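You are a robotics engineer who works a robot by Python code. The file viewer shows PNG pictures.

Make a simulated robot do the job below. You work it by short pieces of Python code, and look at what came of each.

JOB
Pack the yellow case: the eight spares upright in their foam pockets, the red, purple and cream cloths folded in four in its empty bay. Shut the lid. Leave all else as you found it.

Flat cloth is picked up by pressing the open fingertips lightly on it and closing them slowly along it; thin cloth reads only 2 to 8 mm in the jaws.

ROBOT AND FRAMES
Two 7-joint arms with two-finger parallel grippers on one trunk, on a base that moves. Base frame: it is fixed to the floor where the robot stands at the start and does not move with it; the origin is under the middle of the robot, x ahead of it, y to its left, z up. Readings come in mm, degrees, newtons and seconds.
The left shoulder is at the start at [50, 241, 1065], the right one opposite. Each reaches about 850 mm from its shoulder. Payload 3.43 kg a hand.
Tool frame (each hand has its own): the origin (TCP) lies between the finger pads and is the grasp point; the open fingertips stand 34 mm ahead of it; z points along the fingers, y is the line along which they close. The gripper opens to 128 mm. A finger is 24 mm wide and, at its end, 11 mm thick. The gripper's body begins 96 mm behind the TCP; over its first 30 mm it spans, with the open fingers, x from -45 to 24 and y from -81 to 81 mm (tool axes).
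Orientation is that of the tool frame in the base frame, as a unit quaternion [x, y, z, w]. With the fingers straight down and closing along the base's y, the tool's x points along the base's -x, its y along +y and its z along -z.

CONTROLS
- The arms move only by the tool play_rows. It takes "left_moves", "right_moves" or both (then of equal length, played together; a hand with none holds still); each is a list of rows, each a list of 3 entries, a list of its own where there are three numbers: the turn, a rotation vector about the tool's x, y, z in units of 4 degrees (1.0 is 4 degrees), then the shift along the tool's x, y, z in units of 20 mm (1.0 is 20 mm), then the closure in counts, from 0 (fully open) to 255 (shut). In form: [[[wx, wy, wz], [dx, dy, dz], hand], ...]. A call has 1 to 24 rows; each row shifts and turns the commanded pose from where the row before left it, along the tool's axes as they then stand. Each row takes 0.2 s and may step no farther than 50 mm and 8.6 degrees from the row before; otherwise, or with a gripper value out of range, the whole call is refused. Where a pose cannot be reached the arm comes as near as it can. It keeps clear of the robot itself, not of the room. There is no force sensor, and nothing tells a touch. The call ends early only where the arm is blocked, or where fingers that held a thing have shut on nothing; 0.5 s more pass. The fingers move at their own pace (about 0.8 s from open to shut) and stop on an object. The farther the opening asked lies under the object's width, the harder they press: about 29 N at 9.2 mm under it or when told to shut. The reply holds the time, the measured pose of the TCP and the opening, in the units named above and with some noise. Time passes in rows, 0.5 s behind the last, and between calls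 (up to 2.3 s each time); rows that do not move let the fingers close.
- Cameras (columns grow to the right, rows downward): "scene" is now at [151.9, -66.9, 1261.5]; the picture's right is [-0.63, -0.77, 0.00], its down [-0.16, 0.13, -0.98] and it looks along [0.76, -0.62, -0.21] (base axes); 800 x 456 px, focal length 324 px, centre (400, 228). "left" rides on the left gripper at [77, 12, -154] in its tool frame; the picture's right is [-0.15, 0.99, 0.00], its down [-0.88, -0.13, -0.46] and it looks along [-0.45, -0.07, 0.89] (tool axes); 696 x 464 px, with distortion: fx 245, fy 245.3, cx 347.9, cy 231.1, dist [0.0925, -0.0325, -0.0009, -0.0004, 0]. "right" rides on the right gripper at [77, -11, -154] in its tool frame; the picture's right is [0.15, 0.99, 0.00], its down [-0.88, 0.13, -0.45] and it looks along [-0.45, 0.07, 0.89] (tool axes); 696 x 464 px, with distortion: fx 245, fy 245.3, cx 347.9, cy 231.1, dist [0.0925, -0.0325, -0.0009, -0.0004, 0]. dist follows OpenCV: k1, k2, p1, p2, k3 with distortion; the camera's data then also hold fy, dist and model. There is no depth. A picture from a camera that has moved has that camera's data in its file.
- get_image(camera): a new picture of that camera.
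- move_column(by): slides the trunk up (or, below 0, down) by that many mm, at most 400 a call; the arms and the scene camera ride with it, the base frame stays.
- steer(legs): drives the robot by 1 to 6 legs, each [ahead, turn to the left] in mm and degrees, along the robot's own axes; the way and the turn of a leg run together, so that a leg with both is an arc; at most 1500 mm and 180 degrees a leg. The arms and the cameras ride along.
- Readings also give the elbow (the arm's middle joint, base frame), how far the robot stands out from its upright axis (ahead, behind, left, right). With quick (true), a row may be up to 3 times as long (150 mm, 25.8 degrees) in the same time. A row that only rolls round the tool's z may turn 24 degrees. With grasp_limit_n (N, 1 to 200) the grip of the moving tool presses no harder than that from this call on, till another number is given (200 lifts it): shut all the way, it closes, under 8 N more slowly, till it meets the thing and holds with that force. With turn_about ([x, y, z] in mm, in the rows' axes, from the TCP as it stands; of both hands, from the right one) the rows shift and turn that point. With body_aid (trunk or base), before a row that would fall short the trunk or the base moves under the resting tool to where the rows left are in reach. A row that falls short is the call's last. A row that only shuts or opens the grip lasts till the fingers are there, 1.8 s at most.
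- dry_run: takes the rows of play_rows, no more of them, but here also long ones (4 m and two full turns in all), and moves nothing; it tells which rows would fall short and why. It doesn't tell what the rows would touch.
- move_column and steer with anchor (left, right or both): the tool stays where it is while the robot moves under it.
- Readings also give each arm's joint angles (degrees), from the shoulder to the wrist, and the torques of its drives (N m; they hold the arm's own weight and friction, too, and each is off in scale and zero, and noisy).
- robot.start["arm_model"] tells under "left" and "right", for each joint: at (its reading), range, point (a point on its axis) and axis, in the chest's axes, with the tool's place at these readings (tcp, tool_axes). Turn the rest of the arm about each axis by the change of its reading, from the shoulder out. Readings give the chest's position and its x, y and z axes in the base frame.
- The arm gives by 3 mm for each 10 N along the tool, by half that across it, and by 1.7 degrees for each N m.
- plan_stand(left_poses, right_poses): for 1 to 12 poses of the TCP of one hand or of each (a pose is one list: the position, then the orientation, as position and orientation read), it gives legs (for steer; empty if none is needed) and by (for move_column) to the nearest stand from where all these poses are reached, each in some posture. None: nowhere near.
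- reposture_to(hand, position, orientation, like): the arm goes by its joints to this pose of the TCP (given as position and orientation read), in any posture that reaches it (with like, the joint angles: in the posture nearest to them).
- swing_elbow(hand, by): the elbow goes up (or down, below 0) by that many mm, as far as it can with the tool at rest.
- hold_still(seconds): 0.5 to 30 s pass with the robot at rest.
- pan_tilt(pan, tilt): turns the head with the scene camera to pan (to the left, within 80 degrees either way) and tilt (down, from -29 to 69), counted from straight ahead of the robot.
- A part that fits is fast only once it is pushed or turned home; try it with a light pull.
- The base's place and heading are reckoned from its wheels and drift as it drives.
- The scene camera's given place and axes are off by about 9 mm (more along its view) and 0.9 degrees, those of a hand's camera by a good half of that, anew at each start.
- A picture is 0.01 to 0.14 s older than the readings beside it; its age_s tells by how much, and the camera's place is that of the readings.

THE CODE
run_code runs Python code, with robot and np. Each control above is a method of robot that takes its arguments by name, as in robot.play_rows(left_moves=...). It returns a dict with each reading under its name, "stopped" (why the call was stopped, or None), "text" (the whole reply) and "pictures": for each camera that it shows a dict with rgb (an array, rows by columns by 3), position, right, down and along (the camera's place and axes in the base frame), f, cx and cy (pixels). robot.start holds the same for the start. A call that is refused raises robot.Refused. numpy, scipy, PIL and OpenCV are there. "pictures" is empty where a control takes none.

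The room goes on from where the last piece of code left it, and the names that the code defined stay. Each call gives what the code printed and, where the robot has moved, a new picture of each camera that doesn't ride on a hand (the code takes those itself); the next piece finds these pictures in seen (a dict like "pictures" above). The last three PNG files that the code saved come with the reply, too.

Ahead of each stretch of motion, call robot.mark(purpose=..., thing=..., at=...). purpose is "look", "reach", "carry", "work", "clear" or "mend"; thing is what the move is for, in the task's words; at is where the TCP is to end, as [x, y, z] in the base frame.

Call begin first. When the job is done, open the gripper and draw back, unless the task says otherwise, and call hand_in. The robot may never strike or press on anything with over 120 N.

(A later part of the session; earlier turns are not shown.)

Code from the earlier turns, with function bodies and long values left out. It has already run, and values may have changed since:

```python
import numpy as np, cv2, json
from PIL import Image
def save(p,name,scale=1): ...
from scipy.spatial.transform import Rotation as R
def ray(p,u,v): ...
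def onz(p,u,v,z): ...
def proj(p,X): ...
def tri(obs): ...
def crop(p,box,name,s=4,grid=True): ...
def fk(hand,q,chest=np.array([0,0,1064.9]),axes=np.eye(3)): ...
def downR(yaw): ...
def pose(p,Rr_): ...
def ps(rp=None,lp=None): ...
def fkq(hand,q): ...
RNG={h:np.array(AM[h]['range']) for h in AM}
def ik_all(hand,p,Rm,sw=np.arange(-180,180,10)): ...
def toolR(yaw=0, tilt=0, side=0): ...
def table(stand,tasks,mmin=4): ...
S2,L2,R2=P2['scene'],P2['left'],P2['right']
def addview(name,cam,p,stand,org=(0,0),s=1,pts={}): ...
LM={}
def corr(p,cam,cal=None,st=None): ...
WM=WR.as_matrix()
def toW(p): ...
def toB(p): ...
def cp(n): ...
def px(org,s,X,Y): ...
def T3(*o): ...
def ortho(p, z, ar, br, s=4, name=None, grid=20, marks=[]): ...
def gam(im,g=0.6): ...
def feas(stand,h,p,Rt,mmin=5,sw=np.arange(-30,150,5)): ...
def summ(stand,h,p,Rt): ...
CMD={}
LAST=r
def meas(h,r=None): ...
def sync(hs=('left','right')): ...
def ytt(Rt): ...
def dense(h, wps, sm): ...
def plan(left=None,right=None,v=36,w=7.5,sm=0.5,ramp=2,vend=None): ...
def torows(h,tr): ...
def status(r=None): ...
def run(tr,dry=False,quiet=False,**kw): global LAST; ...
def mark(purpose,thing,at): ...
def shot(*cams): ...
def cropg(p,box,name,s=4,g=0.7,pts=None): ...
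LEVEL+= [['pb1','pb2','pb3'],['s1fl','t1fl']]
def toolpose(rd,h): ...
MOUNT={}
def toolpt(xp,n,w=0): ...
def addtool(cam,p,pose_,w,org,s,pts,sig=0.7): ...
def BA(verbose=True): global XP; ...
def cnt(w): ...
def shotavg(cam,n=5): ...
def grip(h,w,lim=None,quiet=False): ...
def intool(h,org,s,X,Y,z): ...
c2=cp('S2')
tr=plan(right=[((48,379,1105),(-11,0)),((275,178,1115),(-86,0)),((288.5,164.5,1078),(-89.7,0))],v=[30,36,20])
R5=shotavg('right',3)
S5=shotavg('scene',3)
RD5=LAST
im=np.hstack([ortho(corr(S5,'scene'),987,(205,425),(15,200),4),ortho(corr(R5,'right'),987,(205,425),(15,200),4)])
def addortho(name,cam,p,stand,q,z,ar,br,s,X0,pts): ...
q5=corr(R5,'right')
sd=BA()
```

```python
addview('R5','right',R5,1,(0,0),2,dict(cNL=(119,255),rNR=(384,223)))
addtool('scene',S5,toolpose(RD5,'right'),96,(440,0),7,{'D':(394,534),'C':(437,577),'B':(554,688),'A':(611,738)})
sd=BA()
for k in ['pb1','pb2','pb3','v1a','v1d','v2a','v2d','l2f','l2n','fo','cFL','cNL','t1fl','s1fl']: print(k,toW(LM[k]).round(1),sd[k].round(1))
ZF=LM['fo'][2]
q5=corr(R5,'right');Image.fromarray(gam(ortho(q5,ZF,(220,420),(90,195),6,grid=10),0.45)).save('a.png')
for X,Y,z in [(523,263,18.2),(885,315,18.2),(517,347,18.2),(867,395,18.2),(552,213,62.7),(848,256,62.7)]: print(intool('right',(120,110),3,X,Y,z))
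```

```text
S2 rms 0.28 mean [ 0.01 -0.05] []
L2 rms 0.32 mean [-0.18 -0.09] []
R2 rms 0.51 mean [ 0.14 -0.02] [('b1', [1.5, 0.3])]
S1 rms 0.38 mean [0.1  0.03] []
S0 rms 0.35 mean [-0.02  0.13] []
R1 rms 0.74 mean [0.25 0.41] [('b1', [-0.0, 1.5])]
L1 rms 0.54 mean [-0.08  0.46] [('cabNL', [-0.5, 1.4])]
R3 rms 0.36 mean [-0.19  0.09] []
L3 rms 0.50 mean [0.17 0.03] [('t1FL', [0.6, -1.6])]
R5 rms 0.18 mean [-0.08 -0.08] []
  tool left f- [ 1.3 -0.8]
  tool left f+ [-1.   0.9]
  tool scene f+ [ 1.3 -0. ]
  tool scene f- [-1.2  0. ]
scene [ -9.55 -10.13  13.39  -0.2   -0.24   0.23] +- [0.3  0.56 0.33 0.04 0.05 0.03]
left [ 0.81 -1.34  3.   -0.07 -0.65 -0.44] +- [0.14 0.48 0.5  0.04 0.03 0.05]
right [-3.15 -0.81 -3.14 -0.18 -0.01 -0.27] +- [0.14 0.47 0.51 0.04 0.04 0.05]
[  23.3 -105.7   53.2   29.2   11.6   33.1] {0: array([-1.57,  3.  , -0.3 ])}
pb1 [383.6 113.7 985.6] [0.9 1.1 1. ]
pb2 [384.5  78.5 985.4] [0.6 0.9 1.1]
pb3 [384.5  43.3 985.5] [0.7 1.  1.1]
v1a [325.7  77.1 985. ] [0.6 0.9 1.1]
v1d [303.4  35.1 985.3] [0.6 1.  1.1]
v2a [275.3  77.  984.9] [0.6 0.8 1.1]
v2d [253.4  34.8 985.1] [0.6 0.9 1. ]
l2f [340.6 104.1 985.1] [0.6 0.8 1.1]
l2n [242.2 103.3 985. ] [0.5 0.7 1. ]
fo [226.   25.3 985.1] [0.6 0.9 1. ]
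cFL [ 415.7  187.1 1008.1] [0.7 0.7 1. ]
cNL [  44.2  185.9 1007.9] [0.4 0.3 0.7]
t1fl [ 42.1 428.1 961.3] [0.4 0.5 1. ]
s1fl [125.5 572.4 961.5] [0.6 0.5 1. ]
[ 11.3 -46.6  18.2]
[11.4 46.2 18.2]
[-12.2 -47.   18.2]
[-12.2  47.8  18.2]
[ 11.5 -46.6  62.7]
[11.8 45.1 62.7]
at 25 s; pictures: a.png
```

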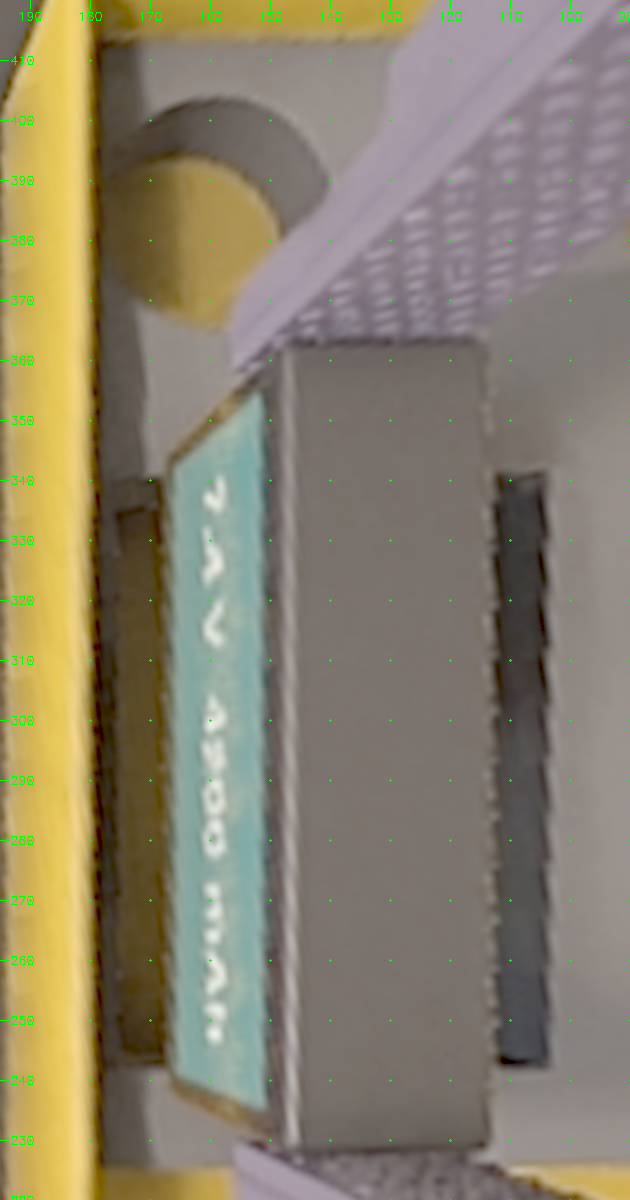

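```python
run(plan(right=[((291.6,161.6,1051),(-89.7,0))],v=15,ramp=1))
R6=shotavg('right',3)
q6=corr(R6,'right');Image.fromarray(gam(ortho(q6,ZF,(220,420),(90,195),6,grid=10),0.45)).save('a.png')
cropg(R6,(270,150,440,260),'b.png',7,0.45)
```

```text
left [ 109.8  639.7 1139.4] [ 0. 15. -0.] err [-0.2 -0.3 -0.6] w 128.0 q [ 142   41 -127  114  -68   70 -122] elb [-137.  871. 1415.]
right [ 291.4  162.6 1051.1] [-89.8  -0.    0. ] err [-0.2  1.   0.1] w 95.8 q [ 109   27 -123   52  -62   83  -70] elb [   4.   78. 1313.]
t 26.1 chest z 1230.2 stopped None
at 26 s; pictures: scene, a.png, b.png
```

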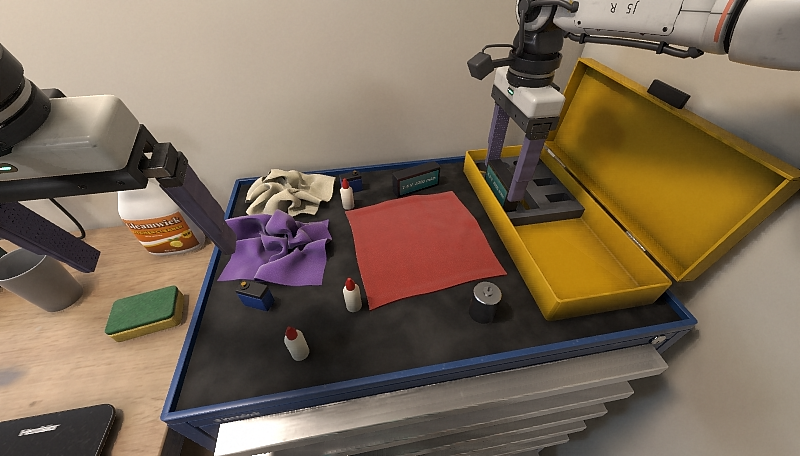

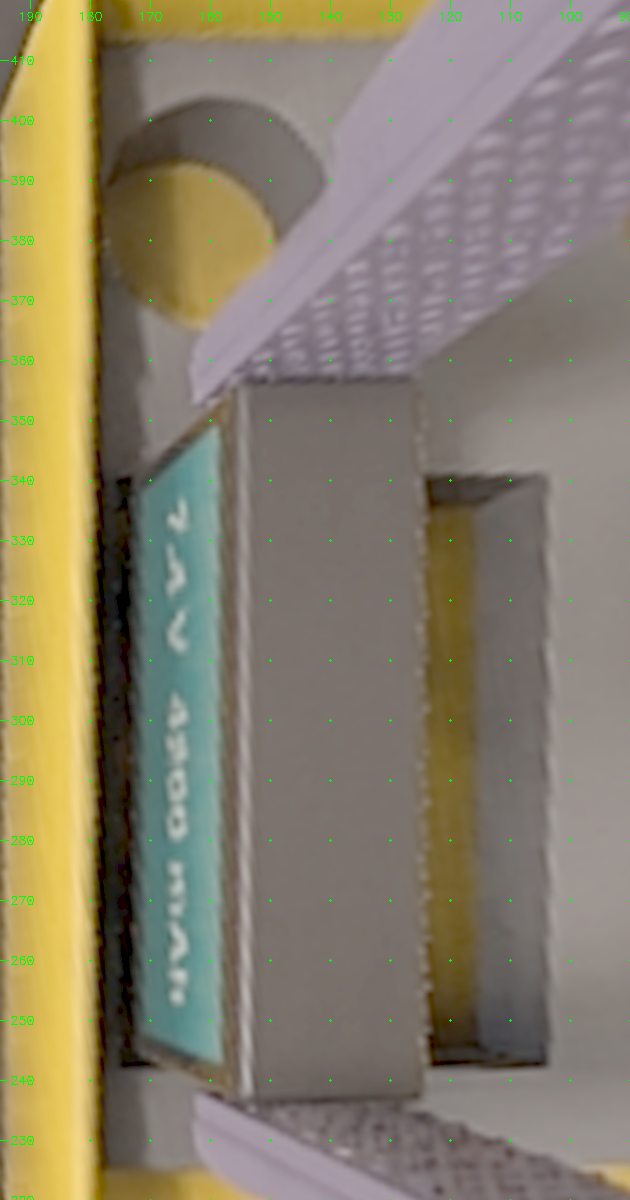

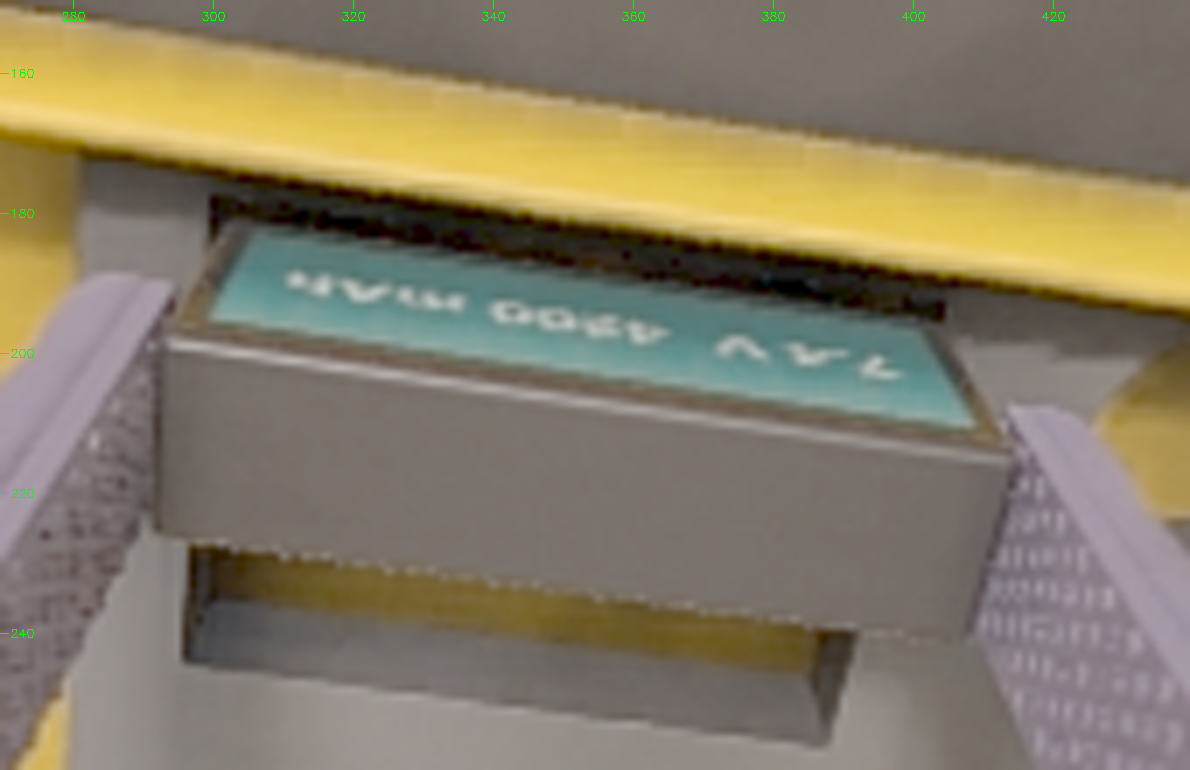

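```python
run(plan(right=[((291.6,161.4,1028),(-89.7,0))],v=8,ramp=1))
R7=shotavg('right',3)
cropg(R7,(250,150,460,280),'b.png',6,0.45)
print(LAST['right_joint torques'],RD5['right_joint torques'])
# second battery
im=np.hstack([ortho(cp('S2'),1006,(330,420),(230,370),5,grid=10),ortho(cp('R5'),1006,(330,420),(230,370),5,grid=10)]);Image.fromarray(gam(im,.5)).save('a.png')
```

```text
left [ 109.3  640.1 1139.5] [ 0. 15. -0.] err [-0.7  0.1 -0.5] w 128.0 q [ 142   41 -127  114  -68   70 -122] elb [-137.  872. 1415.]
right [ 290.6  162.5 1029.6] [-89.8  -0.2  -0. ] err [-1.   1.1  1.6] w 95.8 q [ 107   28 -123   52  -62   81  -70] elb [   5.   75. 1304.]
t 27.3 chest z 1230.2 stopped None
[16.25, -1.15, 3.53, -3.15, -0.57, -0.18, 0.06] [18.43, -1.09, 4.2, -2.42, 0.01, -0.01, 0.1]
at 27 s; pictures: scene, b.png, a.png
```

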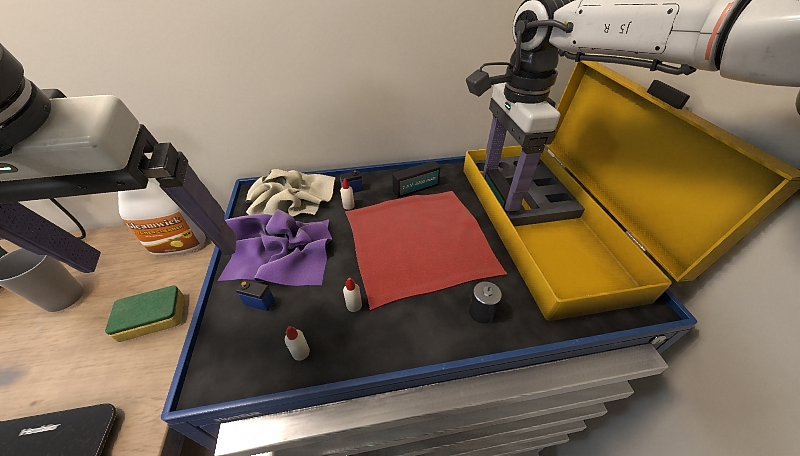

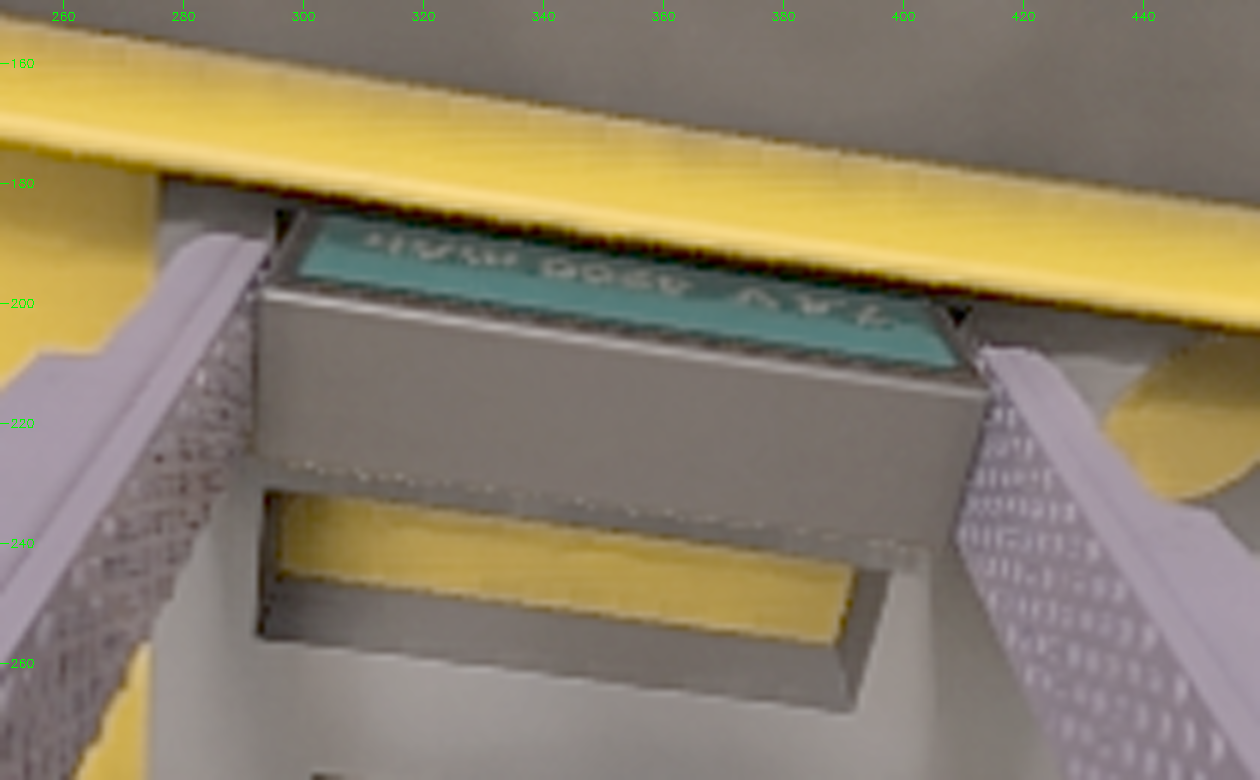

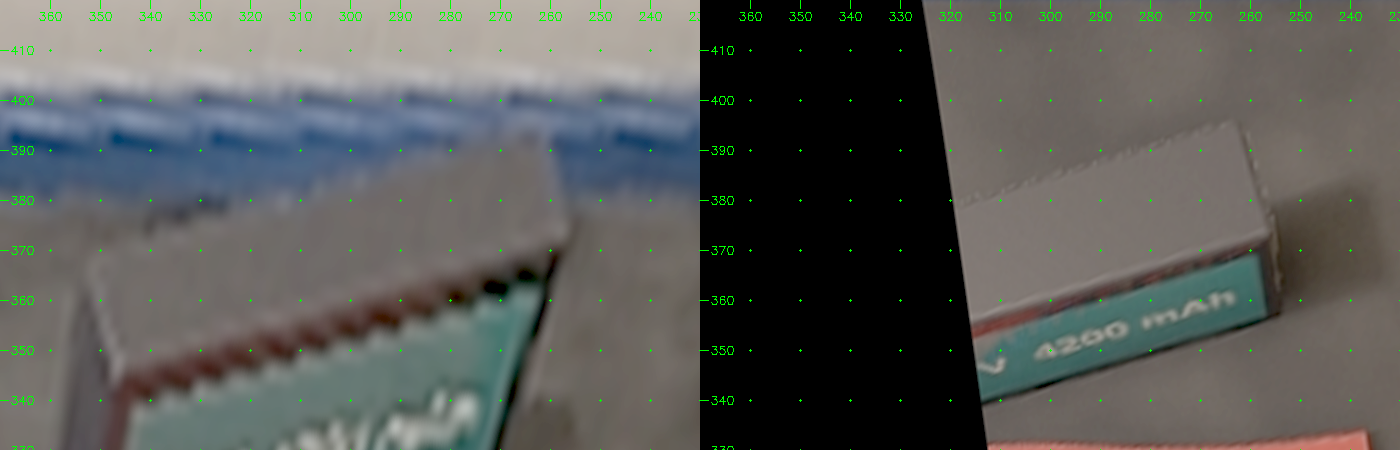

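```python
def tcp_for(pad,o,d=27): return np.array(pad,float)-d*toolR(*o).as_matrix()[:,2]
mark("clear","spare battery",(291.6,161.4,1075))
grip('right',104,quiet=True)
o=(16.7,15);g=tcp_for((371.1,304.4,998.5),o);print(g)
tr=plan(right=[((291.6,161.4,1075),None),(g+[-8,-10,65],o,114),(g+[0,0,38],o)],v=[22,36,20])
mark("reach","second spare battery",g)
run(tr)
R8=shotavg('right',3)
q=corr(R8,'right');Image.fromarray(gam(ortho(q,1006,(330,420),(230,380),6,grid=10),0.5)).save('a.png');save(R8,'b.png',1.5)
```

```text
[ 364.40662701  302.39189187 1024.57999731]
left [ 109.6  639.8 1139.5] [ 0. 15. -0.] err [-0.4 -0.2 -0.5] w 128.0 q [ 142   41 -127  114  -68   70 -122] elb [-138.  871. 1415.]
right [ 363.5  303.3 1063.2] [16.8 14.9 -0.1] err [-0.9  0.9  0.6] w 112.8 q [ 103   11 -110   39  -71   74 -168] elb [  31.  162. 1291.]
t 32.9 chest z 1229.5 stopped None
at 33 s; pictures: scene, a.png, b.png
```

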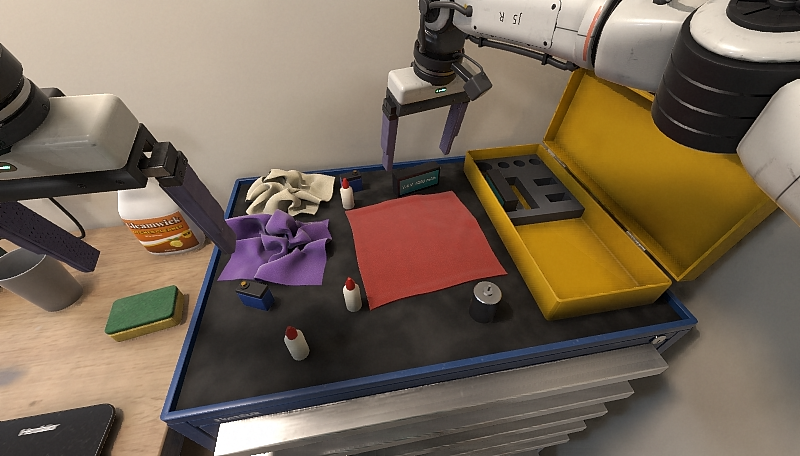

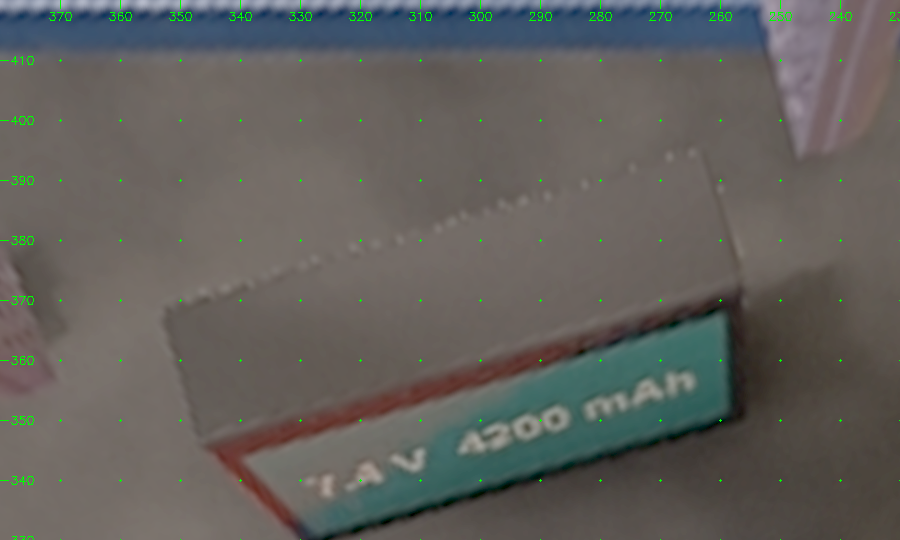

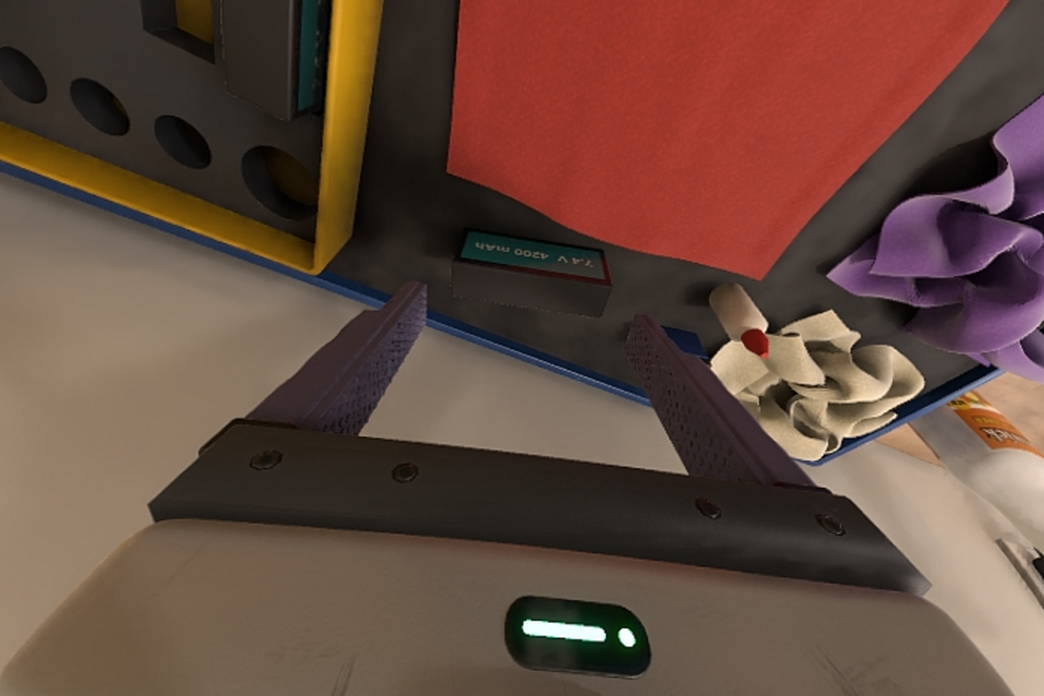

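```python
g=tcp_for((370.5,304.2,998.5),o)
run(plan(right=[(g,o)],v=18,ramp=1),quiet=True)
grip('right',0,18)
R9=shotavg('right',3);G9=meas('right')
def held(h,img,Gp,z,ar,br,s=6,name='a.png',marks=[],g=.5):
    # ortho view of the hand picture as if the hand stood at pose Gp (W frame)
    t,Rt=Gp;M=WM@Rt.as_matrix();m=corr(MOUNT[h],h);q=dict(m);q.update(rgb=img['rgb'],position=toB(t)+M@m['position'],right=M@m['right'],down=M@m['down'],along=M@m['along'])
    im=gam(ortho(q,z,ar,br,s,grid=10,marks=marks),g)
    if name: Image.fromarray(im).save(name)
    return im
def rect(c,l,w,ang):
    u=np.array([np.cos(np.radians(ang)),np.sin(np.radians(ang))]);v=np.array([-u[1],u[0]]);c=np.array(c[:2],float)
    return np.array([c+u*l/2*i+v*w/2*j for i,j in [(1,1),(1,-1),(-1,-1),(-1,1)]])
def circ(c,d): t=np.linspace(0,2*np.pi,48);return np.array(c[:2])+d/2*np.stack([np.cos(t),np.sin(t)],1)
held('right',R9,G9,1006,(330,420),(230,380),marks=[rect((370.5,304.2),95.5,23.8,106.7)])
o2=(-89.7,15);P2_=tcp_for((291.4,117.1,998.5+3.5),o2);print(P2_)
mark("carry","second spare battery",P2_)
run(plan(right=[(g+[-3,-1,72],o),(P2_+[8,15,70],(-82,15)),(P2_+[0,0,26],o2)],v=[25,36,18]))
R10=shotavg('right',3)
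im=[held('right',R10,meas('right'),z,(225,365),(85,175),5,None,marks=[rect((291.4,117.1),l,w,0.3)]) for z,l,w in [(ZF,98.3,26.7),(965+meas('right')[0][2]-P2_[2],95.5,23.8),(1009.5+meas('right')[0][2]-P2_[2],95.5,23.8)]]
Image.fromarray(np.hstack(im)).save('b.png')
```

```text
left [ 109.6  639.8 1139.5] [ 0. 15. -0.] err [-0.4 -0.2 -0.5] w 128.0 q [ 142   41 -127  114  -68   70 -122] elb [-138.  871. 1415.]
right [ 362.7  302.8 1024.3] [16.7 14.9 -0.1] err [-1.1  0.6 -0.3] w 95.8 q [ 100   12 -111   42  -73   70 -167] elb [  33.  157. 1274.]
t 35.3 chest z 1229.5 stopped None
[ 291.36341049  124.08801843 1028.07999731]
left [ 110.   639.7 1139.5] [ 0. 15. -0.] err [ 0.  -0.3 -0.5] w 128.0 q [ 142   41 -127  114  -68   70 -122] elb [-137.  871. 1415.]
right [ 290.4  124.1 1053.8] [-89.6  15.1  -0.2] err [-0.9  0.  -0.3] w 95.8 q [ 110   24 -125   52  -73   87  -67] elb [   8.   90. 1316.]
t 40.0 chest z 1229.5 stopped None
at 40 s; pictures: scene, a.png, b.png
```

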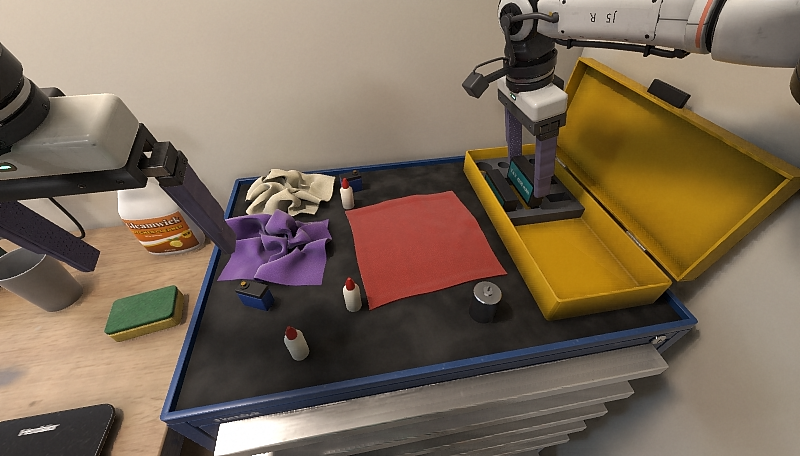

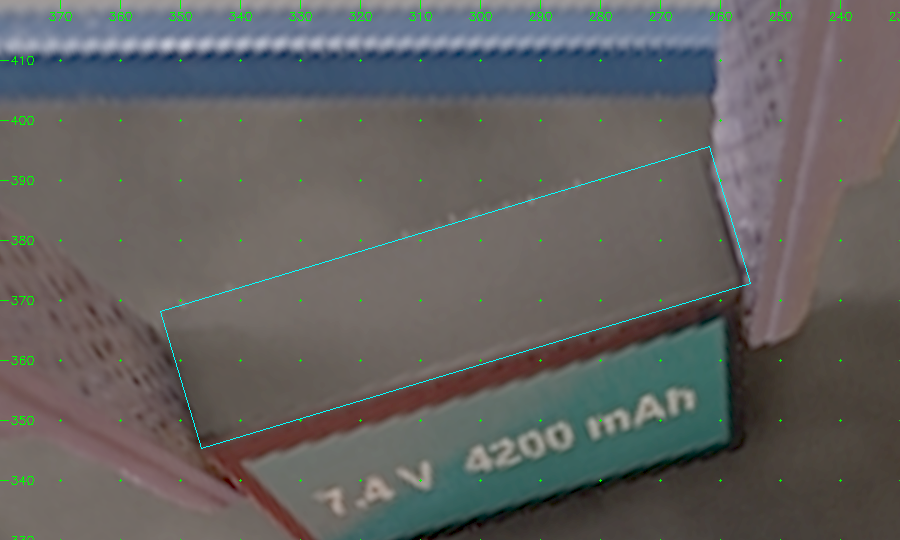

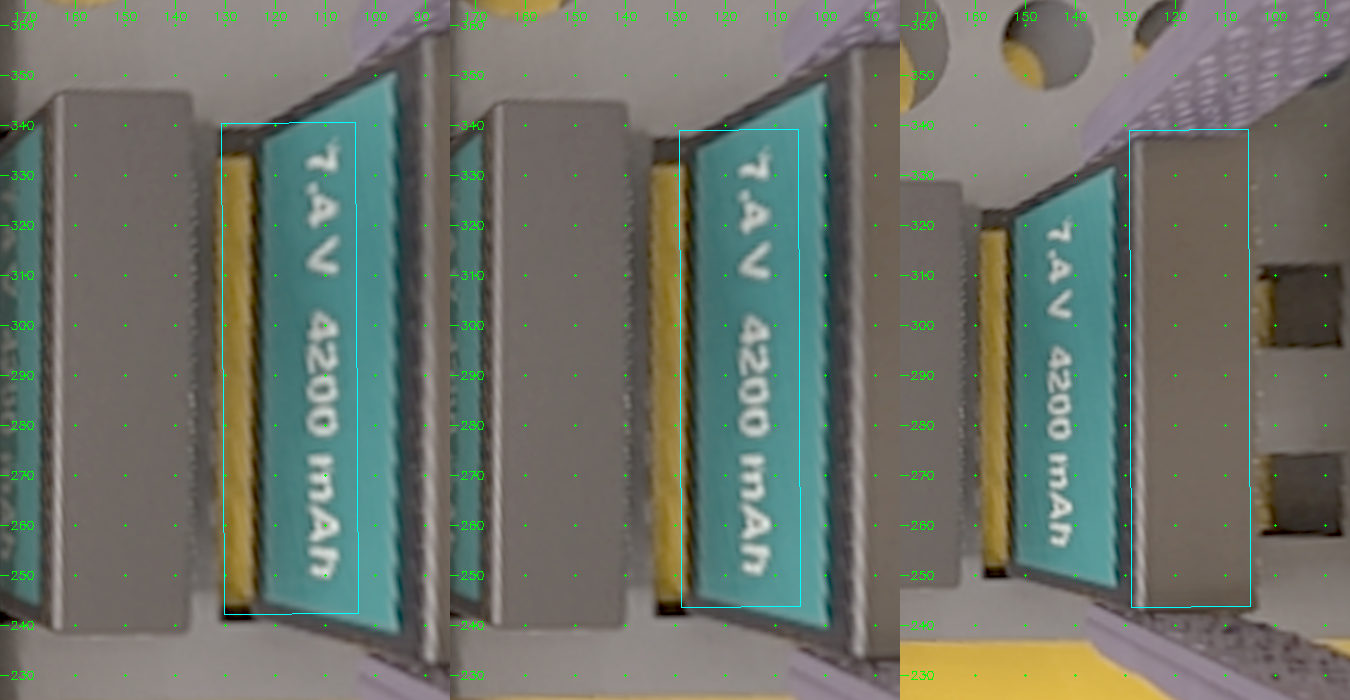

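```python
run(plan(right=[((291.4,125.3,1051.5),o2),((291.4,125.3,1028.8),o2)],v=[2,8],ramp=1,sm=0))
R11=shotavg('right',3);print(LAST['right_joint torques'])
cropg(R11,(250,150,460,280),'b.png',6,0.45)
Image.fromarray(gam(np.hstack([ortho(cp('S2'),1008.3,(40,100),(245,305),8,grid=10,marks=[circ(toW(LM['mc']),36)]),ortho(cp('R2'),1008.3,(40,100),(245,305),8,grid=10,marks=[circ(toW(LM['mc']),36)])]),.6)).save('a.png');print(toW(LM['mc']),toW(LM['mt']))
for st in [(-331,432,2.3),(-340,432,28)]:
  for n,p,oo in [('motor',(70,273,1030),(-90,0)),('motor',(70,273,1030),(-90,10)),('motor hi',(70,273,1100),(-90,10)),('motor',(70,273,1030),(-45,10)),('Pm',(384,159,1045),(-90,0)),('Pm',(384,159,1045),(-90,10)),('Pm',(384,159,1100),(-90,0)),('Pm',(384,159,1045),(-30,20)),('Pm',(384,159,1045),(0,15))]:
    print(st,n,oo,summ(st,'right',p,toolR(*oo)))
```

```text
left [ 109.7  639.9 1139.5] [ 0. 15. -0.] err [-0.3 -0.1 -0.5] w 128.0 q [ 142   41 -127  114  -68   70 -122] elb [-137.  871. 1415.]
right [ 290.5  126.2 1030. ] [-89.5  15.2  -0.2] err [-0.9  0.9  1.2] w 95.8 q [ 108   24 -125   53  -74   85  -66] elb [  11.   89. 1305.]
t 41.5 chest z 1229.5 stopped None
[15.75, -0.77, 3.61, -2.04, -0.1, -0.1, 0.07]
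[  70.40502188  272.6716118  1008.88858823] [  71.79615763  272.64606345 1022.68762292]
(-331, 432, 2.3) motor (-90, 0) sw 75..135 eb 2/-8/59 q4 117
(-331, 432, 2.3) motor (-90, 10) sw 85..140 eb 26/25/102 q4 115
(-331, 432, 2.3) motor hi (-90, 10) sw 90..145 eb 29/28/108 q4 112
(-331, 432, 2.3) motor (-45, 10) sw 80..140 eb 14/8/89 q4 122
(-331, 432, 2.3) Pm (-90, 0) NONE
(-331, 432, 2.3) Pm (-90, 10) NONE
(-331, 432, 2.3) Pm (-90, 0) NONE
(-331, 432, 2.3) Pm (-30, 20) sw -30..135 eb 239/110/135 q4 40
(-331, 432, 2.3) Pm (0, 15) sw -30..130 eb 209/110/125 q4 33
(-340, 432, 28) motor (-90, 0) sw 75..140 eb -5/-16/79 q4 138
(-340, 432, 28) motor (-90, 10) sw 85..140 eb 18/16/104 q4 136
(-340, 432, 28) motor hi (-90, 10) sw 90..135 eb 20/19/78 q4 133
(-340, 432, 28) motor (-45, 10) NONE
(-340, 432, 28) Pm (-90, 0) sw 50..145 eb 121/97/142 q4 47
(-340, 432, 28) Pm (-90, 10) sw 60..145 eb 125/111/158 q4 50
(-340, 432, 28) Pm (-90, 0) sw 65..145 eb 116/108/149 q4 43
(-340, 432, 28) Pm (-30, 20) sw -30..145 eb 307/45/121 q4 78
(-340, 432, 28) Pm (0, 15) sw 35..145 eb 104/37/108 q4 73
at 42 s; pictures: scene, b.png, a.png
```

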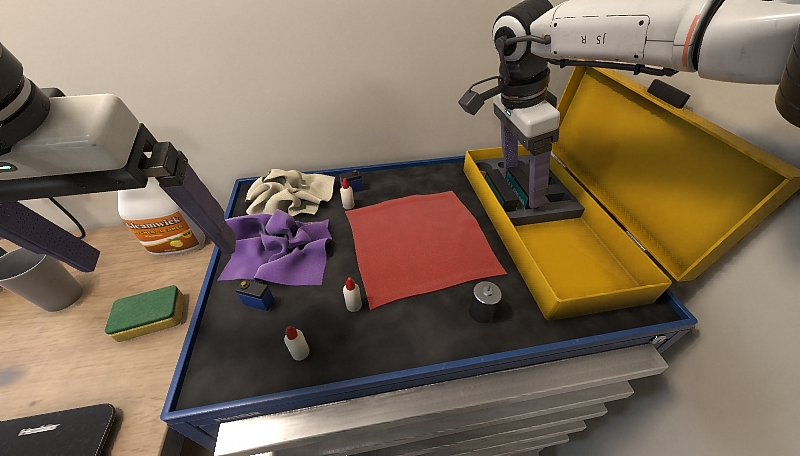

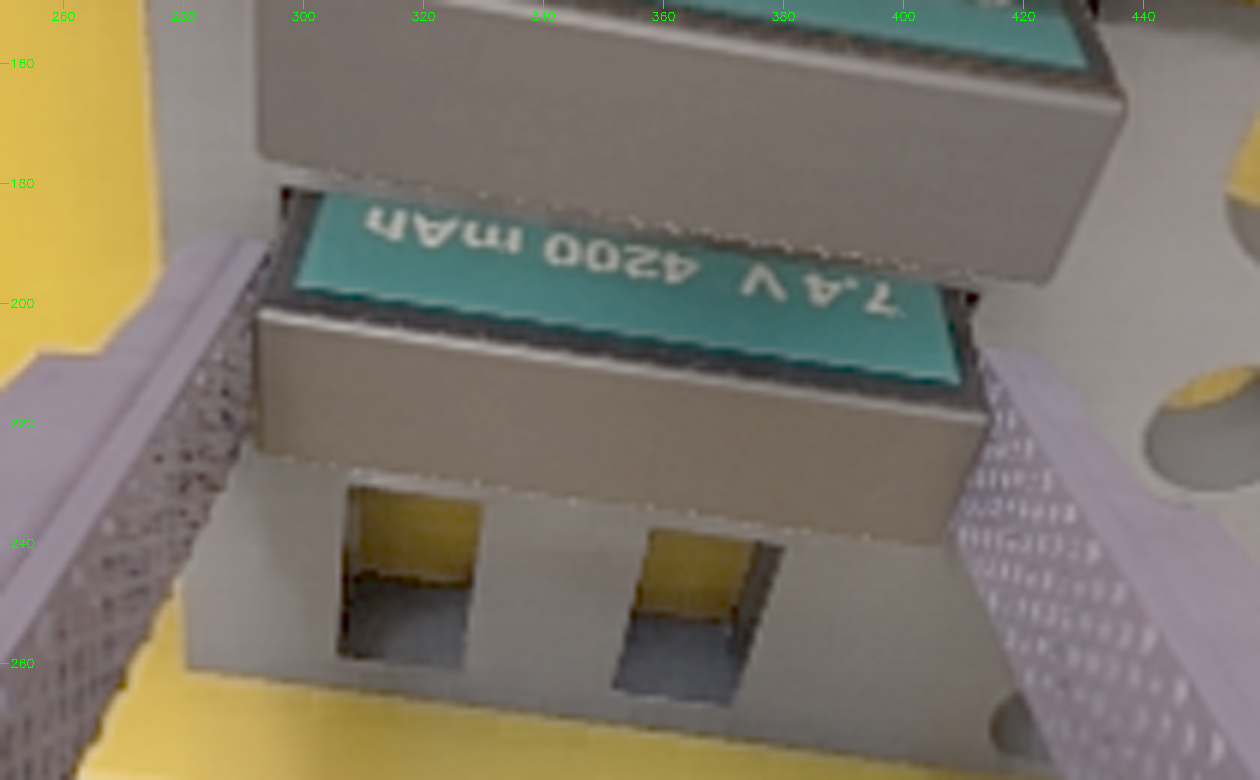

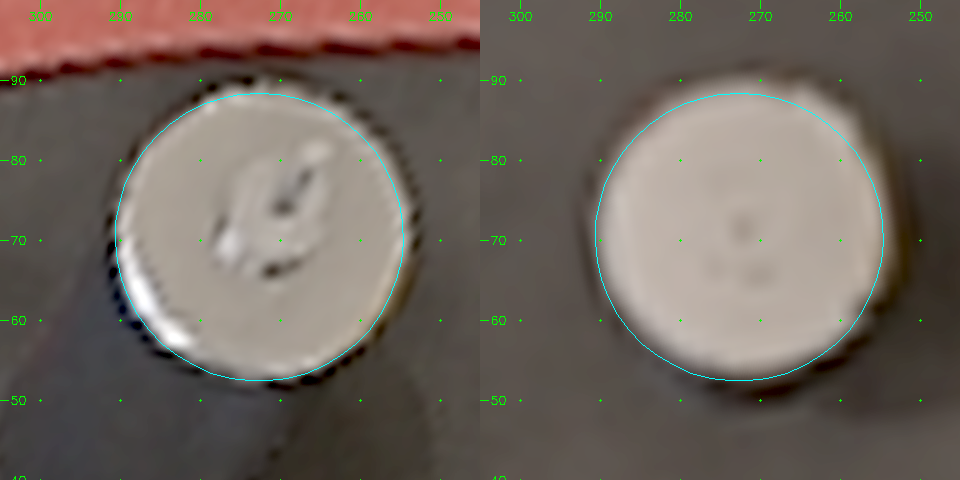

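```python
def chestW(r=None):
    r=r or LAST
    return toW(r['chest position']),WM.T@np.array(r['chest axes']).T
def simq(h,q0,tr,k=0.0,Wt=np.ones(7),ch=None,qp=None):
    c,A=ch or chestW();q=np.array(q0,float);out=[];mid=RNG[h].mean(1) if qp is None else qp;half=(RNG[h][:,1]-RNG[h][:,0])/2
    for x in tr:
        pt=A.T@(x[:3]-c);Rt=A.T@toolR(*x[3:6]).as_matrix()
        for it in range(8):
            t,Rm,pts,axs=fkq(h,q)
            J=np.vstack([np.cross(axs,t-pts).T/300,axs.T]);e=np.r_[(pt-t)/300,R.from_matrix(Rt@Rm.T).as_rotvec()]
            Wi=np.diag(1/Wt);Jp=Wi@J.T@np.linalg.inv(J@Wi@J.T+1e-5*np.eye(6))
            dq=np.degrees(Jp@e)*(0.4 if it<4 else 1)
            if it<6 and k: dq+=(np.eye(7)-Jp@J)@(k*(mid-q)/half**2*1e4)/6
            q=q+dq
        t,Rm,pts,axs=fkq(h,q);out.append(np.r_[q,A@pts[3]+c,np.linalg.norm(pt-t)])
    return np.array(out)
def replay(h,p0,o0,wps,**kw):
    sv=CMD[h];CMD[h]=(np.array(p0,float),toolR(*o0));t=plan(**{h:wps},**kw)[h];CMD[h]=sv;return t
cases=[('right',[162.5,12.6,-137.1,64.3,-22.2,109.3,-147.6],replay('right',(68,293.5,1398),(2,0),[((70,290,1340),(0,0)),((44,375,1125),(-11.5,0))]),[143,18,-125,108,-43,68,-102]),
('left',[160.3,-5.6,-112.9,50.8,-17.8,115.2,-121.4],replay('left',(-27,415,1425),(2,0),[((40,500,1370),(0,5)),((110,640,1140),(0,15))]),[142,41,-127,113,-68,70,-122]),
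('right',[143,18,-125,108,-43,68,-102],replay('right',(44,375,1125),(-11.5,0),[((45.7,380,1024.5),(-9,0))],v=20),[134,13,-132,113,-53,53,-98]),
('right',[134,13,-132,113,-53,53,-98],replay('right',(45.7,380,1024.5),(-9,0),[((48,379,1105),(-11,0)),((275,178,1115),(-86,0)),((288.5,164.5,1078),(-89.7,0))],v=[30,36,20]),[112,27,-123,52,-61,86,-70]),
('right',[107,28,-123,52,-62,81,-70],replay('right',(291.6,161.4,1028),(-89.7,0),[((291.6,161.4,1075),None),((356,292,1090),(16.7,15)),((364,302,1062),None)],v=[22,36,20]),[103,11,-110,39,-71,74,-168]),
('right',[100,12,-111,42,-73,70,-167],replay('right',(364,302,1024),(16.7,15),[((361,301,1096),None),((299,139,1098),(-82,15)),((291,124,1054),(-89.7,15))],v=[25,36,18]),[110,24,-125,52,-73,87,-67])]
for k in [0,0.005,0.02]:
    print(k)
    for h,q0,t,q1 in cases:
        s=simq(h,q0,t,k);print('  ',(s[-1,:7]-q1).round(),'min elbow b',s[:,8].min().round())
print(LAST['stands out'])
```

```text
0
   [ 13. -13. -17.   1.  21. -11. -17.] min elbow b 121.0
   [  9.  -7. -12.   0.   9.  -9.  -5.] min elbow b 640.0
   [-0. -0.  0. -0.  0. -0.  0.] min elbow b 121.0
   [  8.  -8. -26.  -1.  24.  -8.  -8.] min elbow b 98.0
   [-0.  0. -1.  0.  1. -0. -1.] min elbow b 76.0
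   [ 0. -0. -2.  0.  1. -1. -0.] min elbow b 92.0
0.005
   [ 12. -11. -15.   1.  18. -10. -15.] min elbow b 118.0
   [ 7. -5. -9.  0.  6. -6. -4.] min elbow b 640.0
   [-1.  0.  1. -0. -1.  1.  1.] min elbow b 121.0
   [  7.  -7. -23.  -1.  21.  -8.  -7.] min elbow b 93.0
   [-1.  0.  0.  0. -1.  0. -1.] min elbow b 76.0
   [-0.  1.  0.  0. -0.  0.  0.] min elbow b 90.0
0.02
   [ 7. -6. -9.  1. 10. -6. -8.] min elbow b 110.0
   [-0. -0.  1.  0.  0.  1. -0.] min elbow b 641.0
   [-4.  2.  4. -0. -5.  4.  3.] min elbow b 120.0
   [  5.  -4. -15.  -1.  13.  -5.  -4.] min elbow b 82.0
   [-2.  1.  4.  0. -5.  1. -0.] min elbow b 76.0
   [-2.  2.  6.  0. -5.  3.  1.] min elbow b 84.0
[680.0, 280.0, 500.0, 430.0]
at 42 s; pictures: none, as the robot has not moved
```

```python
def chk(h,t,q0=None,show=False):
    s=simq(h,LAST[h+'_joint angles'] if q0 is None else q0,t)
    mg=np.minimum(s[:,:7]-RNG[h][:,0],RNG[h][:,1]-s[:,:7]).min(0)
    print(h,len(t),'rows; end q',s[-1,:7].round(),'margins',mg.round(),'elbow b min',s[:,8].min().round(),'z min',s[:,9].min().round(),'end',s[-1,7:10].round(),'err',s[:,10].max().round(1))
    if show: print(np.hstack([t[:,:6],s]).round())
    return s[-1,:7]
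p0=CMD['right'][0]
for om in [(-90,20),(-110,20),(-70,20),(-90,25)]:
    g=tcp_for((70.5,272.4,1004),om)
    t=plan(right=[(p0+[0,8,50],None),((200,285,1095),(-90,20)),(g+[0,0,55],om),(g,om)],v=[22,36,30,18])['right']
    print(om);q=chk('right',t)
    P_=tcp_for((384.5,159,1020),(-30,om[1]))
    t2=replay('right',g,om,[(g+[5,5,70],om),((220,270,1110),(-60,om[1])),(P_+[0,0,45],(-30,om[1])),(P_,None)])
    chk('right',t2,q)
```

```text
(-90, 20)
right 17 rows; end q [ 122.   22. -123.  110.  -71.   83.  -13.] margins [ 43.  39.  22.  34.  90.  22. 105.] elbow b min 90.0 z min 1308.0 end [ -14.  103. 1378.] err 0.0
right 15 rows; end q [ 103.   21. -117.   44.  -82.   72. -125.] margins [42. 43. 25. 35. 82. 24. 46.] elbow b min 97.0 z min 1289.0 end [  21.  111. 1289.] err 0.0
(-110, 20)
right 17 rows; end q [ 122.   21. -125.  104.  -64.   84.   -0.] margins [ 44.  38.  22.  40.  90.  22. 105.] elbow b min 90.0 z min 1308.0 end [ -11.  107. 1374.] err 0.0
right 18 rows; end q [ 103.   21. -117.   44.  -82.   72. -125.] margins [43. 43. 23. 41. 82. 22. 46.] elbow b min 97.0 z min 1289.0 end [  21.  111. 1289.] err 0.0
(-70, 20)
right 17 rows; end q [ 123.   24. -122.  117.  -78.   81.  -26.] margins [ 42.  38.  22.  27.  86.  22. 105.] elbow b min 85.0 z min 1308.0 end [ -20.   92. 1380.] err 0.0
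right 15 rows; end q [ 103.   21. -117.   44.  -82.   72. -125.] margins [41. 43. 26. 28. 82. 26. 46.] elbow b min 87.0 z min 1289.0 end [  21.  111. 1289.] err 0.0
(-90, 25)
right 17 rows; end q [ 122.   17. -124.  108.  -70.   86.  -12.] margins [ 43.  38.  22.  36.  90.  22. 105.] elbow b min 90.0 z min 1308.0 end [  -8.  128. 1379.] err 0.0
right 15 rows; end q [ 106.   23. -120.   54.  -87.   68. -117.] margins [43. 40. 24. 37. 77. 22. 54.] elbow b min 95.0 z min 1300.0 end [  15.   97. 1300.] err 0.0
at 42 s; pictures: none, as the robot has not moved
```

```python
mark("clear","second spare battery",p0+[0,8,50])
grip('right',104,quiet=True)
om=(-90,20);g=tcp_for((70.5,272.4,1004),om)
mark("reach","spare motor",g)
run(plan(right=[(p0+[0,8,50],None),((200,285,1095),om,70),(g+[0,5,55],om,58),(g+[0,0,30],om)],v=[22,36,30,18]))
R12=shotavg('right',3)
im=[held('right',R12,meas('right'),z,(35,105),(235,310),8,None,marks=[circ((70.5,272.4),36)],g=.7) for z in (1008.5,961.5)]
Image.fromarray(np.hstack(im)).save('a.png')
```

```text
left [ 109.9  639.8 1139.6] [ 0. 15. -0.] err [-0.1 -0.2 -0.4] w 128.0 q [ 142   41 -126  114  -68   70 -122] elb [-138.  871. 1414.]
right [  69.4  282.2 1060. ] [-90.1  20.1  -0.4] err [-1.1  0.5  0.6] w 57.7 q [ 126   22 -122  109  -67   86  -15] elb [ -25.  101. 1393.]
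t 45.7 chest z 1228.9 stopped None
at 46 s; pictures: scene, a.png
```

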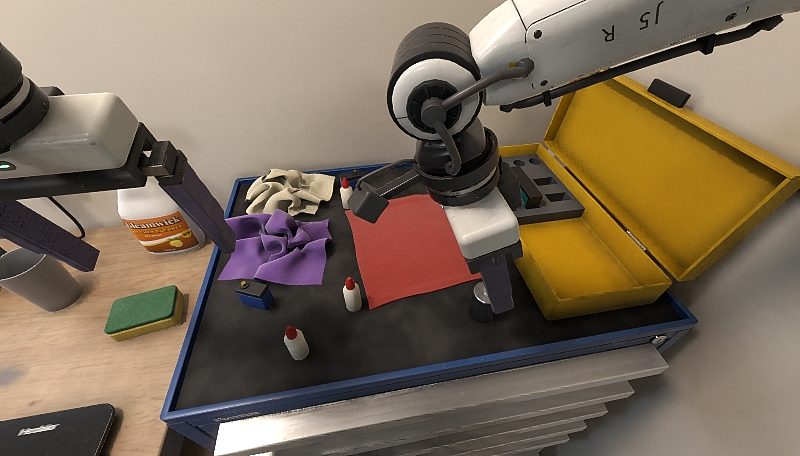

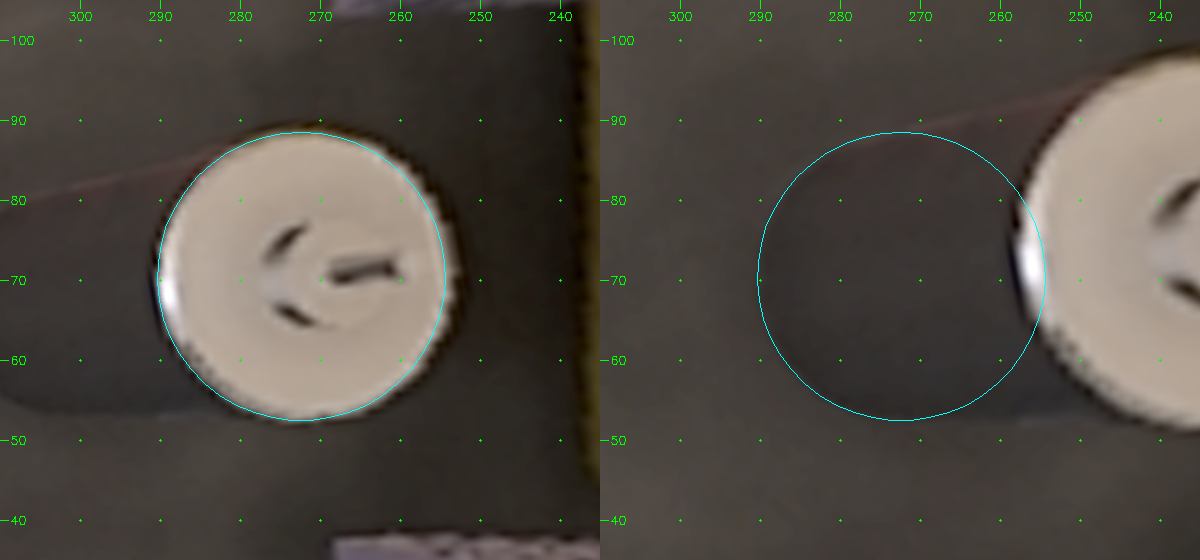

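```python
CMD['right']=(CMD['right'][0]+[-0.9,0.6,0.2],CMD['right'][1])
g=tcp_for((70.7,272.1,1004),om)
run(plan(right=[(g,om)],v=16,ramp=1),quiet=True)
grip('right',0,20)
R13=shotavg('right',3);G13=meas('right')
o2=(-30,20);P_=tcp_for((384.4,159.3,1032),o2)
mark("carry","spare motor",P_-[0,0,11])
run(plan(right=[(g+[4,3,72],om),((220,265,1112),(-60,20)),(P_+[-4,3,48],o2),(P_,None)],v=[22,34,34,16]))
R14=shotavg('right',3);dz=meas('right')[0][2]-G13[0][2]
im=[held('right',R14,meas('right'),z,(350,420),(125,195),6,None,marks=[circ((384.4,159.3),d)],g=.5) for z,d in ((ZF,38.6),(961.5+dz,36),(1008.5+dz,36))]
Image.fromarray(np.hstack(im)).save('a.png');cropg(R14,(270,140,440,270),'b.png',6,0.5)
```

```text
left [ 109.9  639.9 1139.5] [ 0. 15. -0.] err [-0.1 -0.1 -0.5] w 128.0 q [ 142   41 -126  114  -68   70 -122] elb [-138.  871. 1414.]
right [  70.7  282.  1029.9] [-90.   20.1  -0.5] err [0.  0.7 0.5] w 35.1 q [ 123   21 -124  109  -70   83  -13] elb [ -15.  105. 1379.]
t 48.7 chest z 1228.9 stopped None
left [ 110.   639.8 1139.4] [ 0. 15. -0.] err [ 0.  -0.2 -0.6] w 128.0 q [ 142   41 -127  114  -68   70 -122] elb [-137.  871. 1415.]
right [ 376.6  163.6 1057. ] [-30.2  20.    0. ] err [ 0.2 -0.3 -0.4] w 35.1 q [ 104   21 -115   44  -83   74 -125] elb [  21.  111. 1292.]
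t 52.8 chest z 1229.5 stopped None
at 53 s; pictures: scene, a.png, b.png
```

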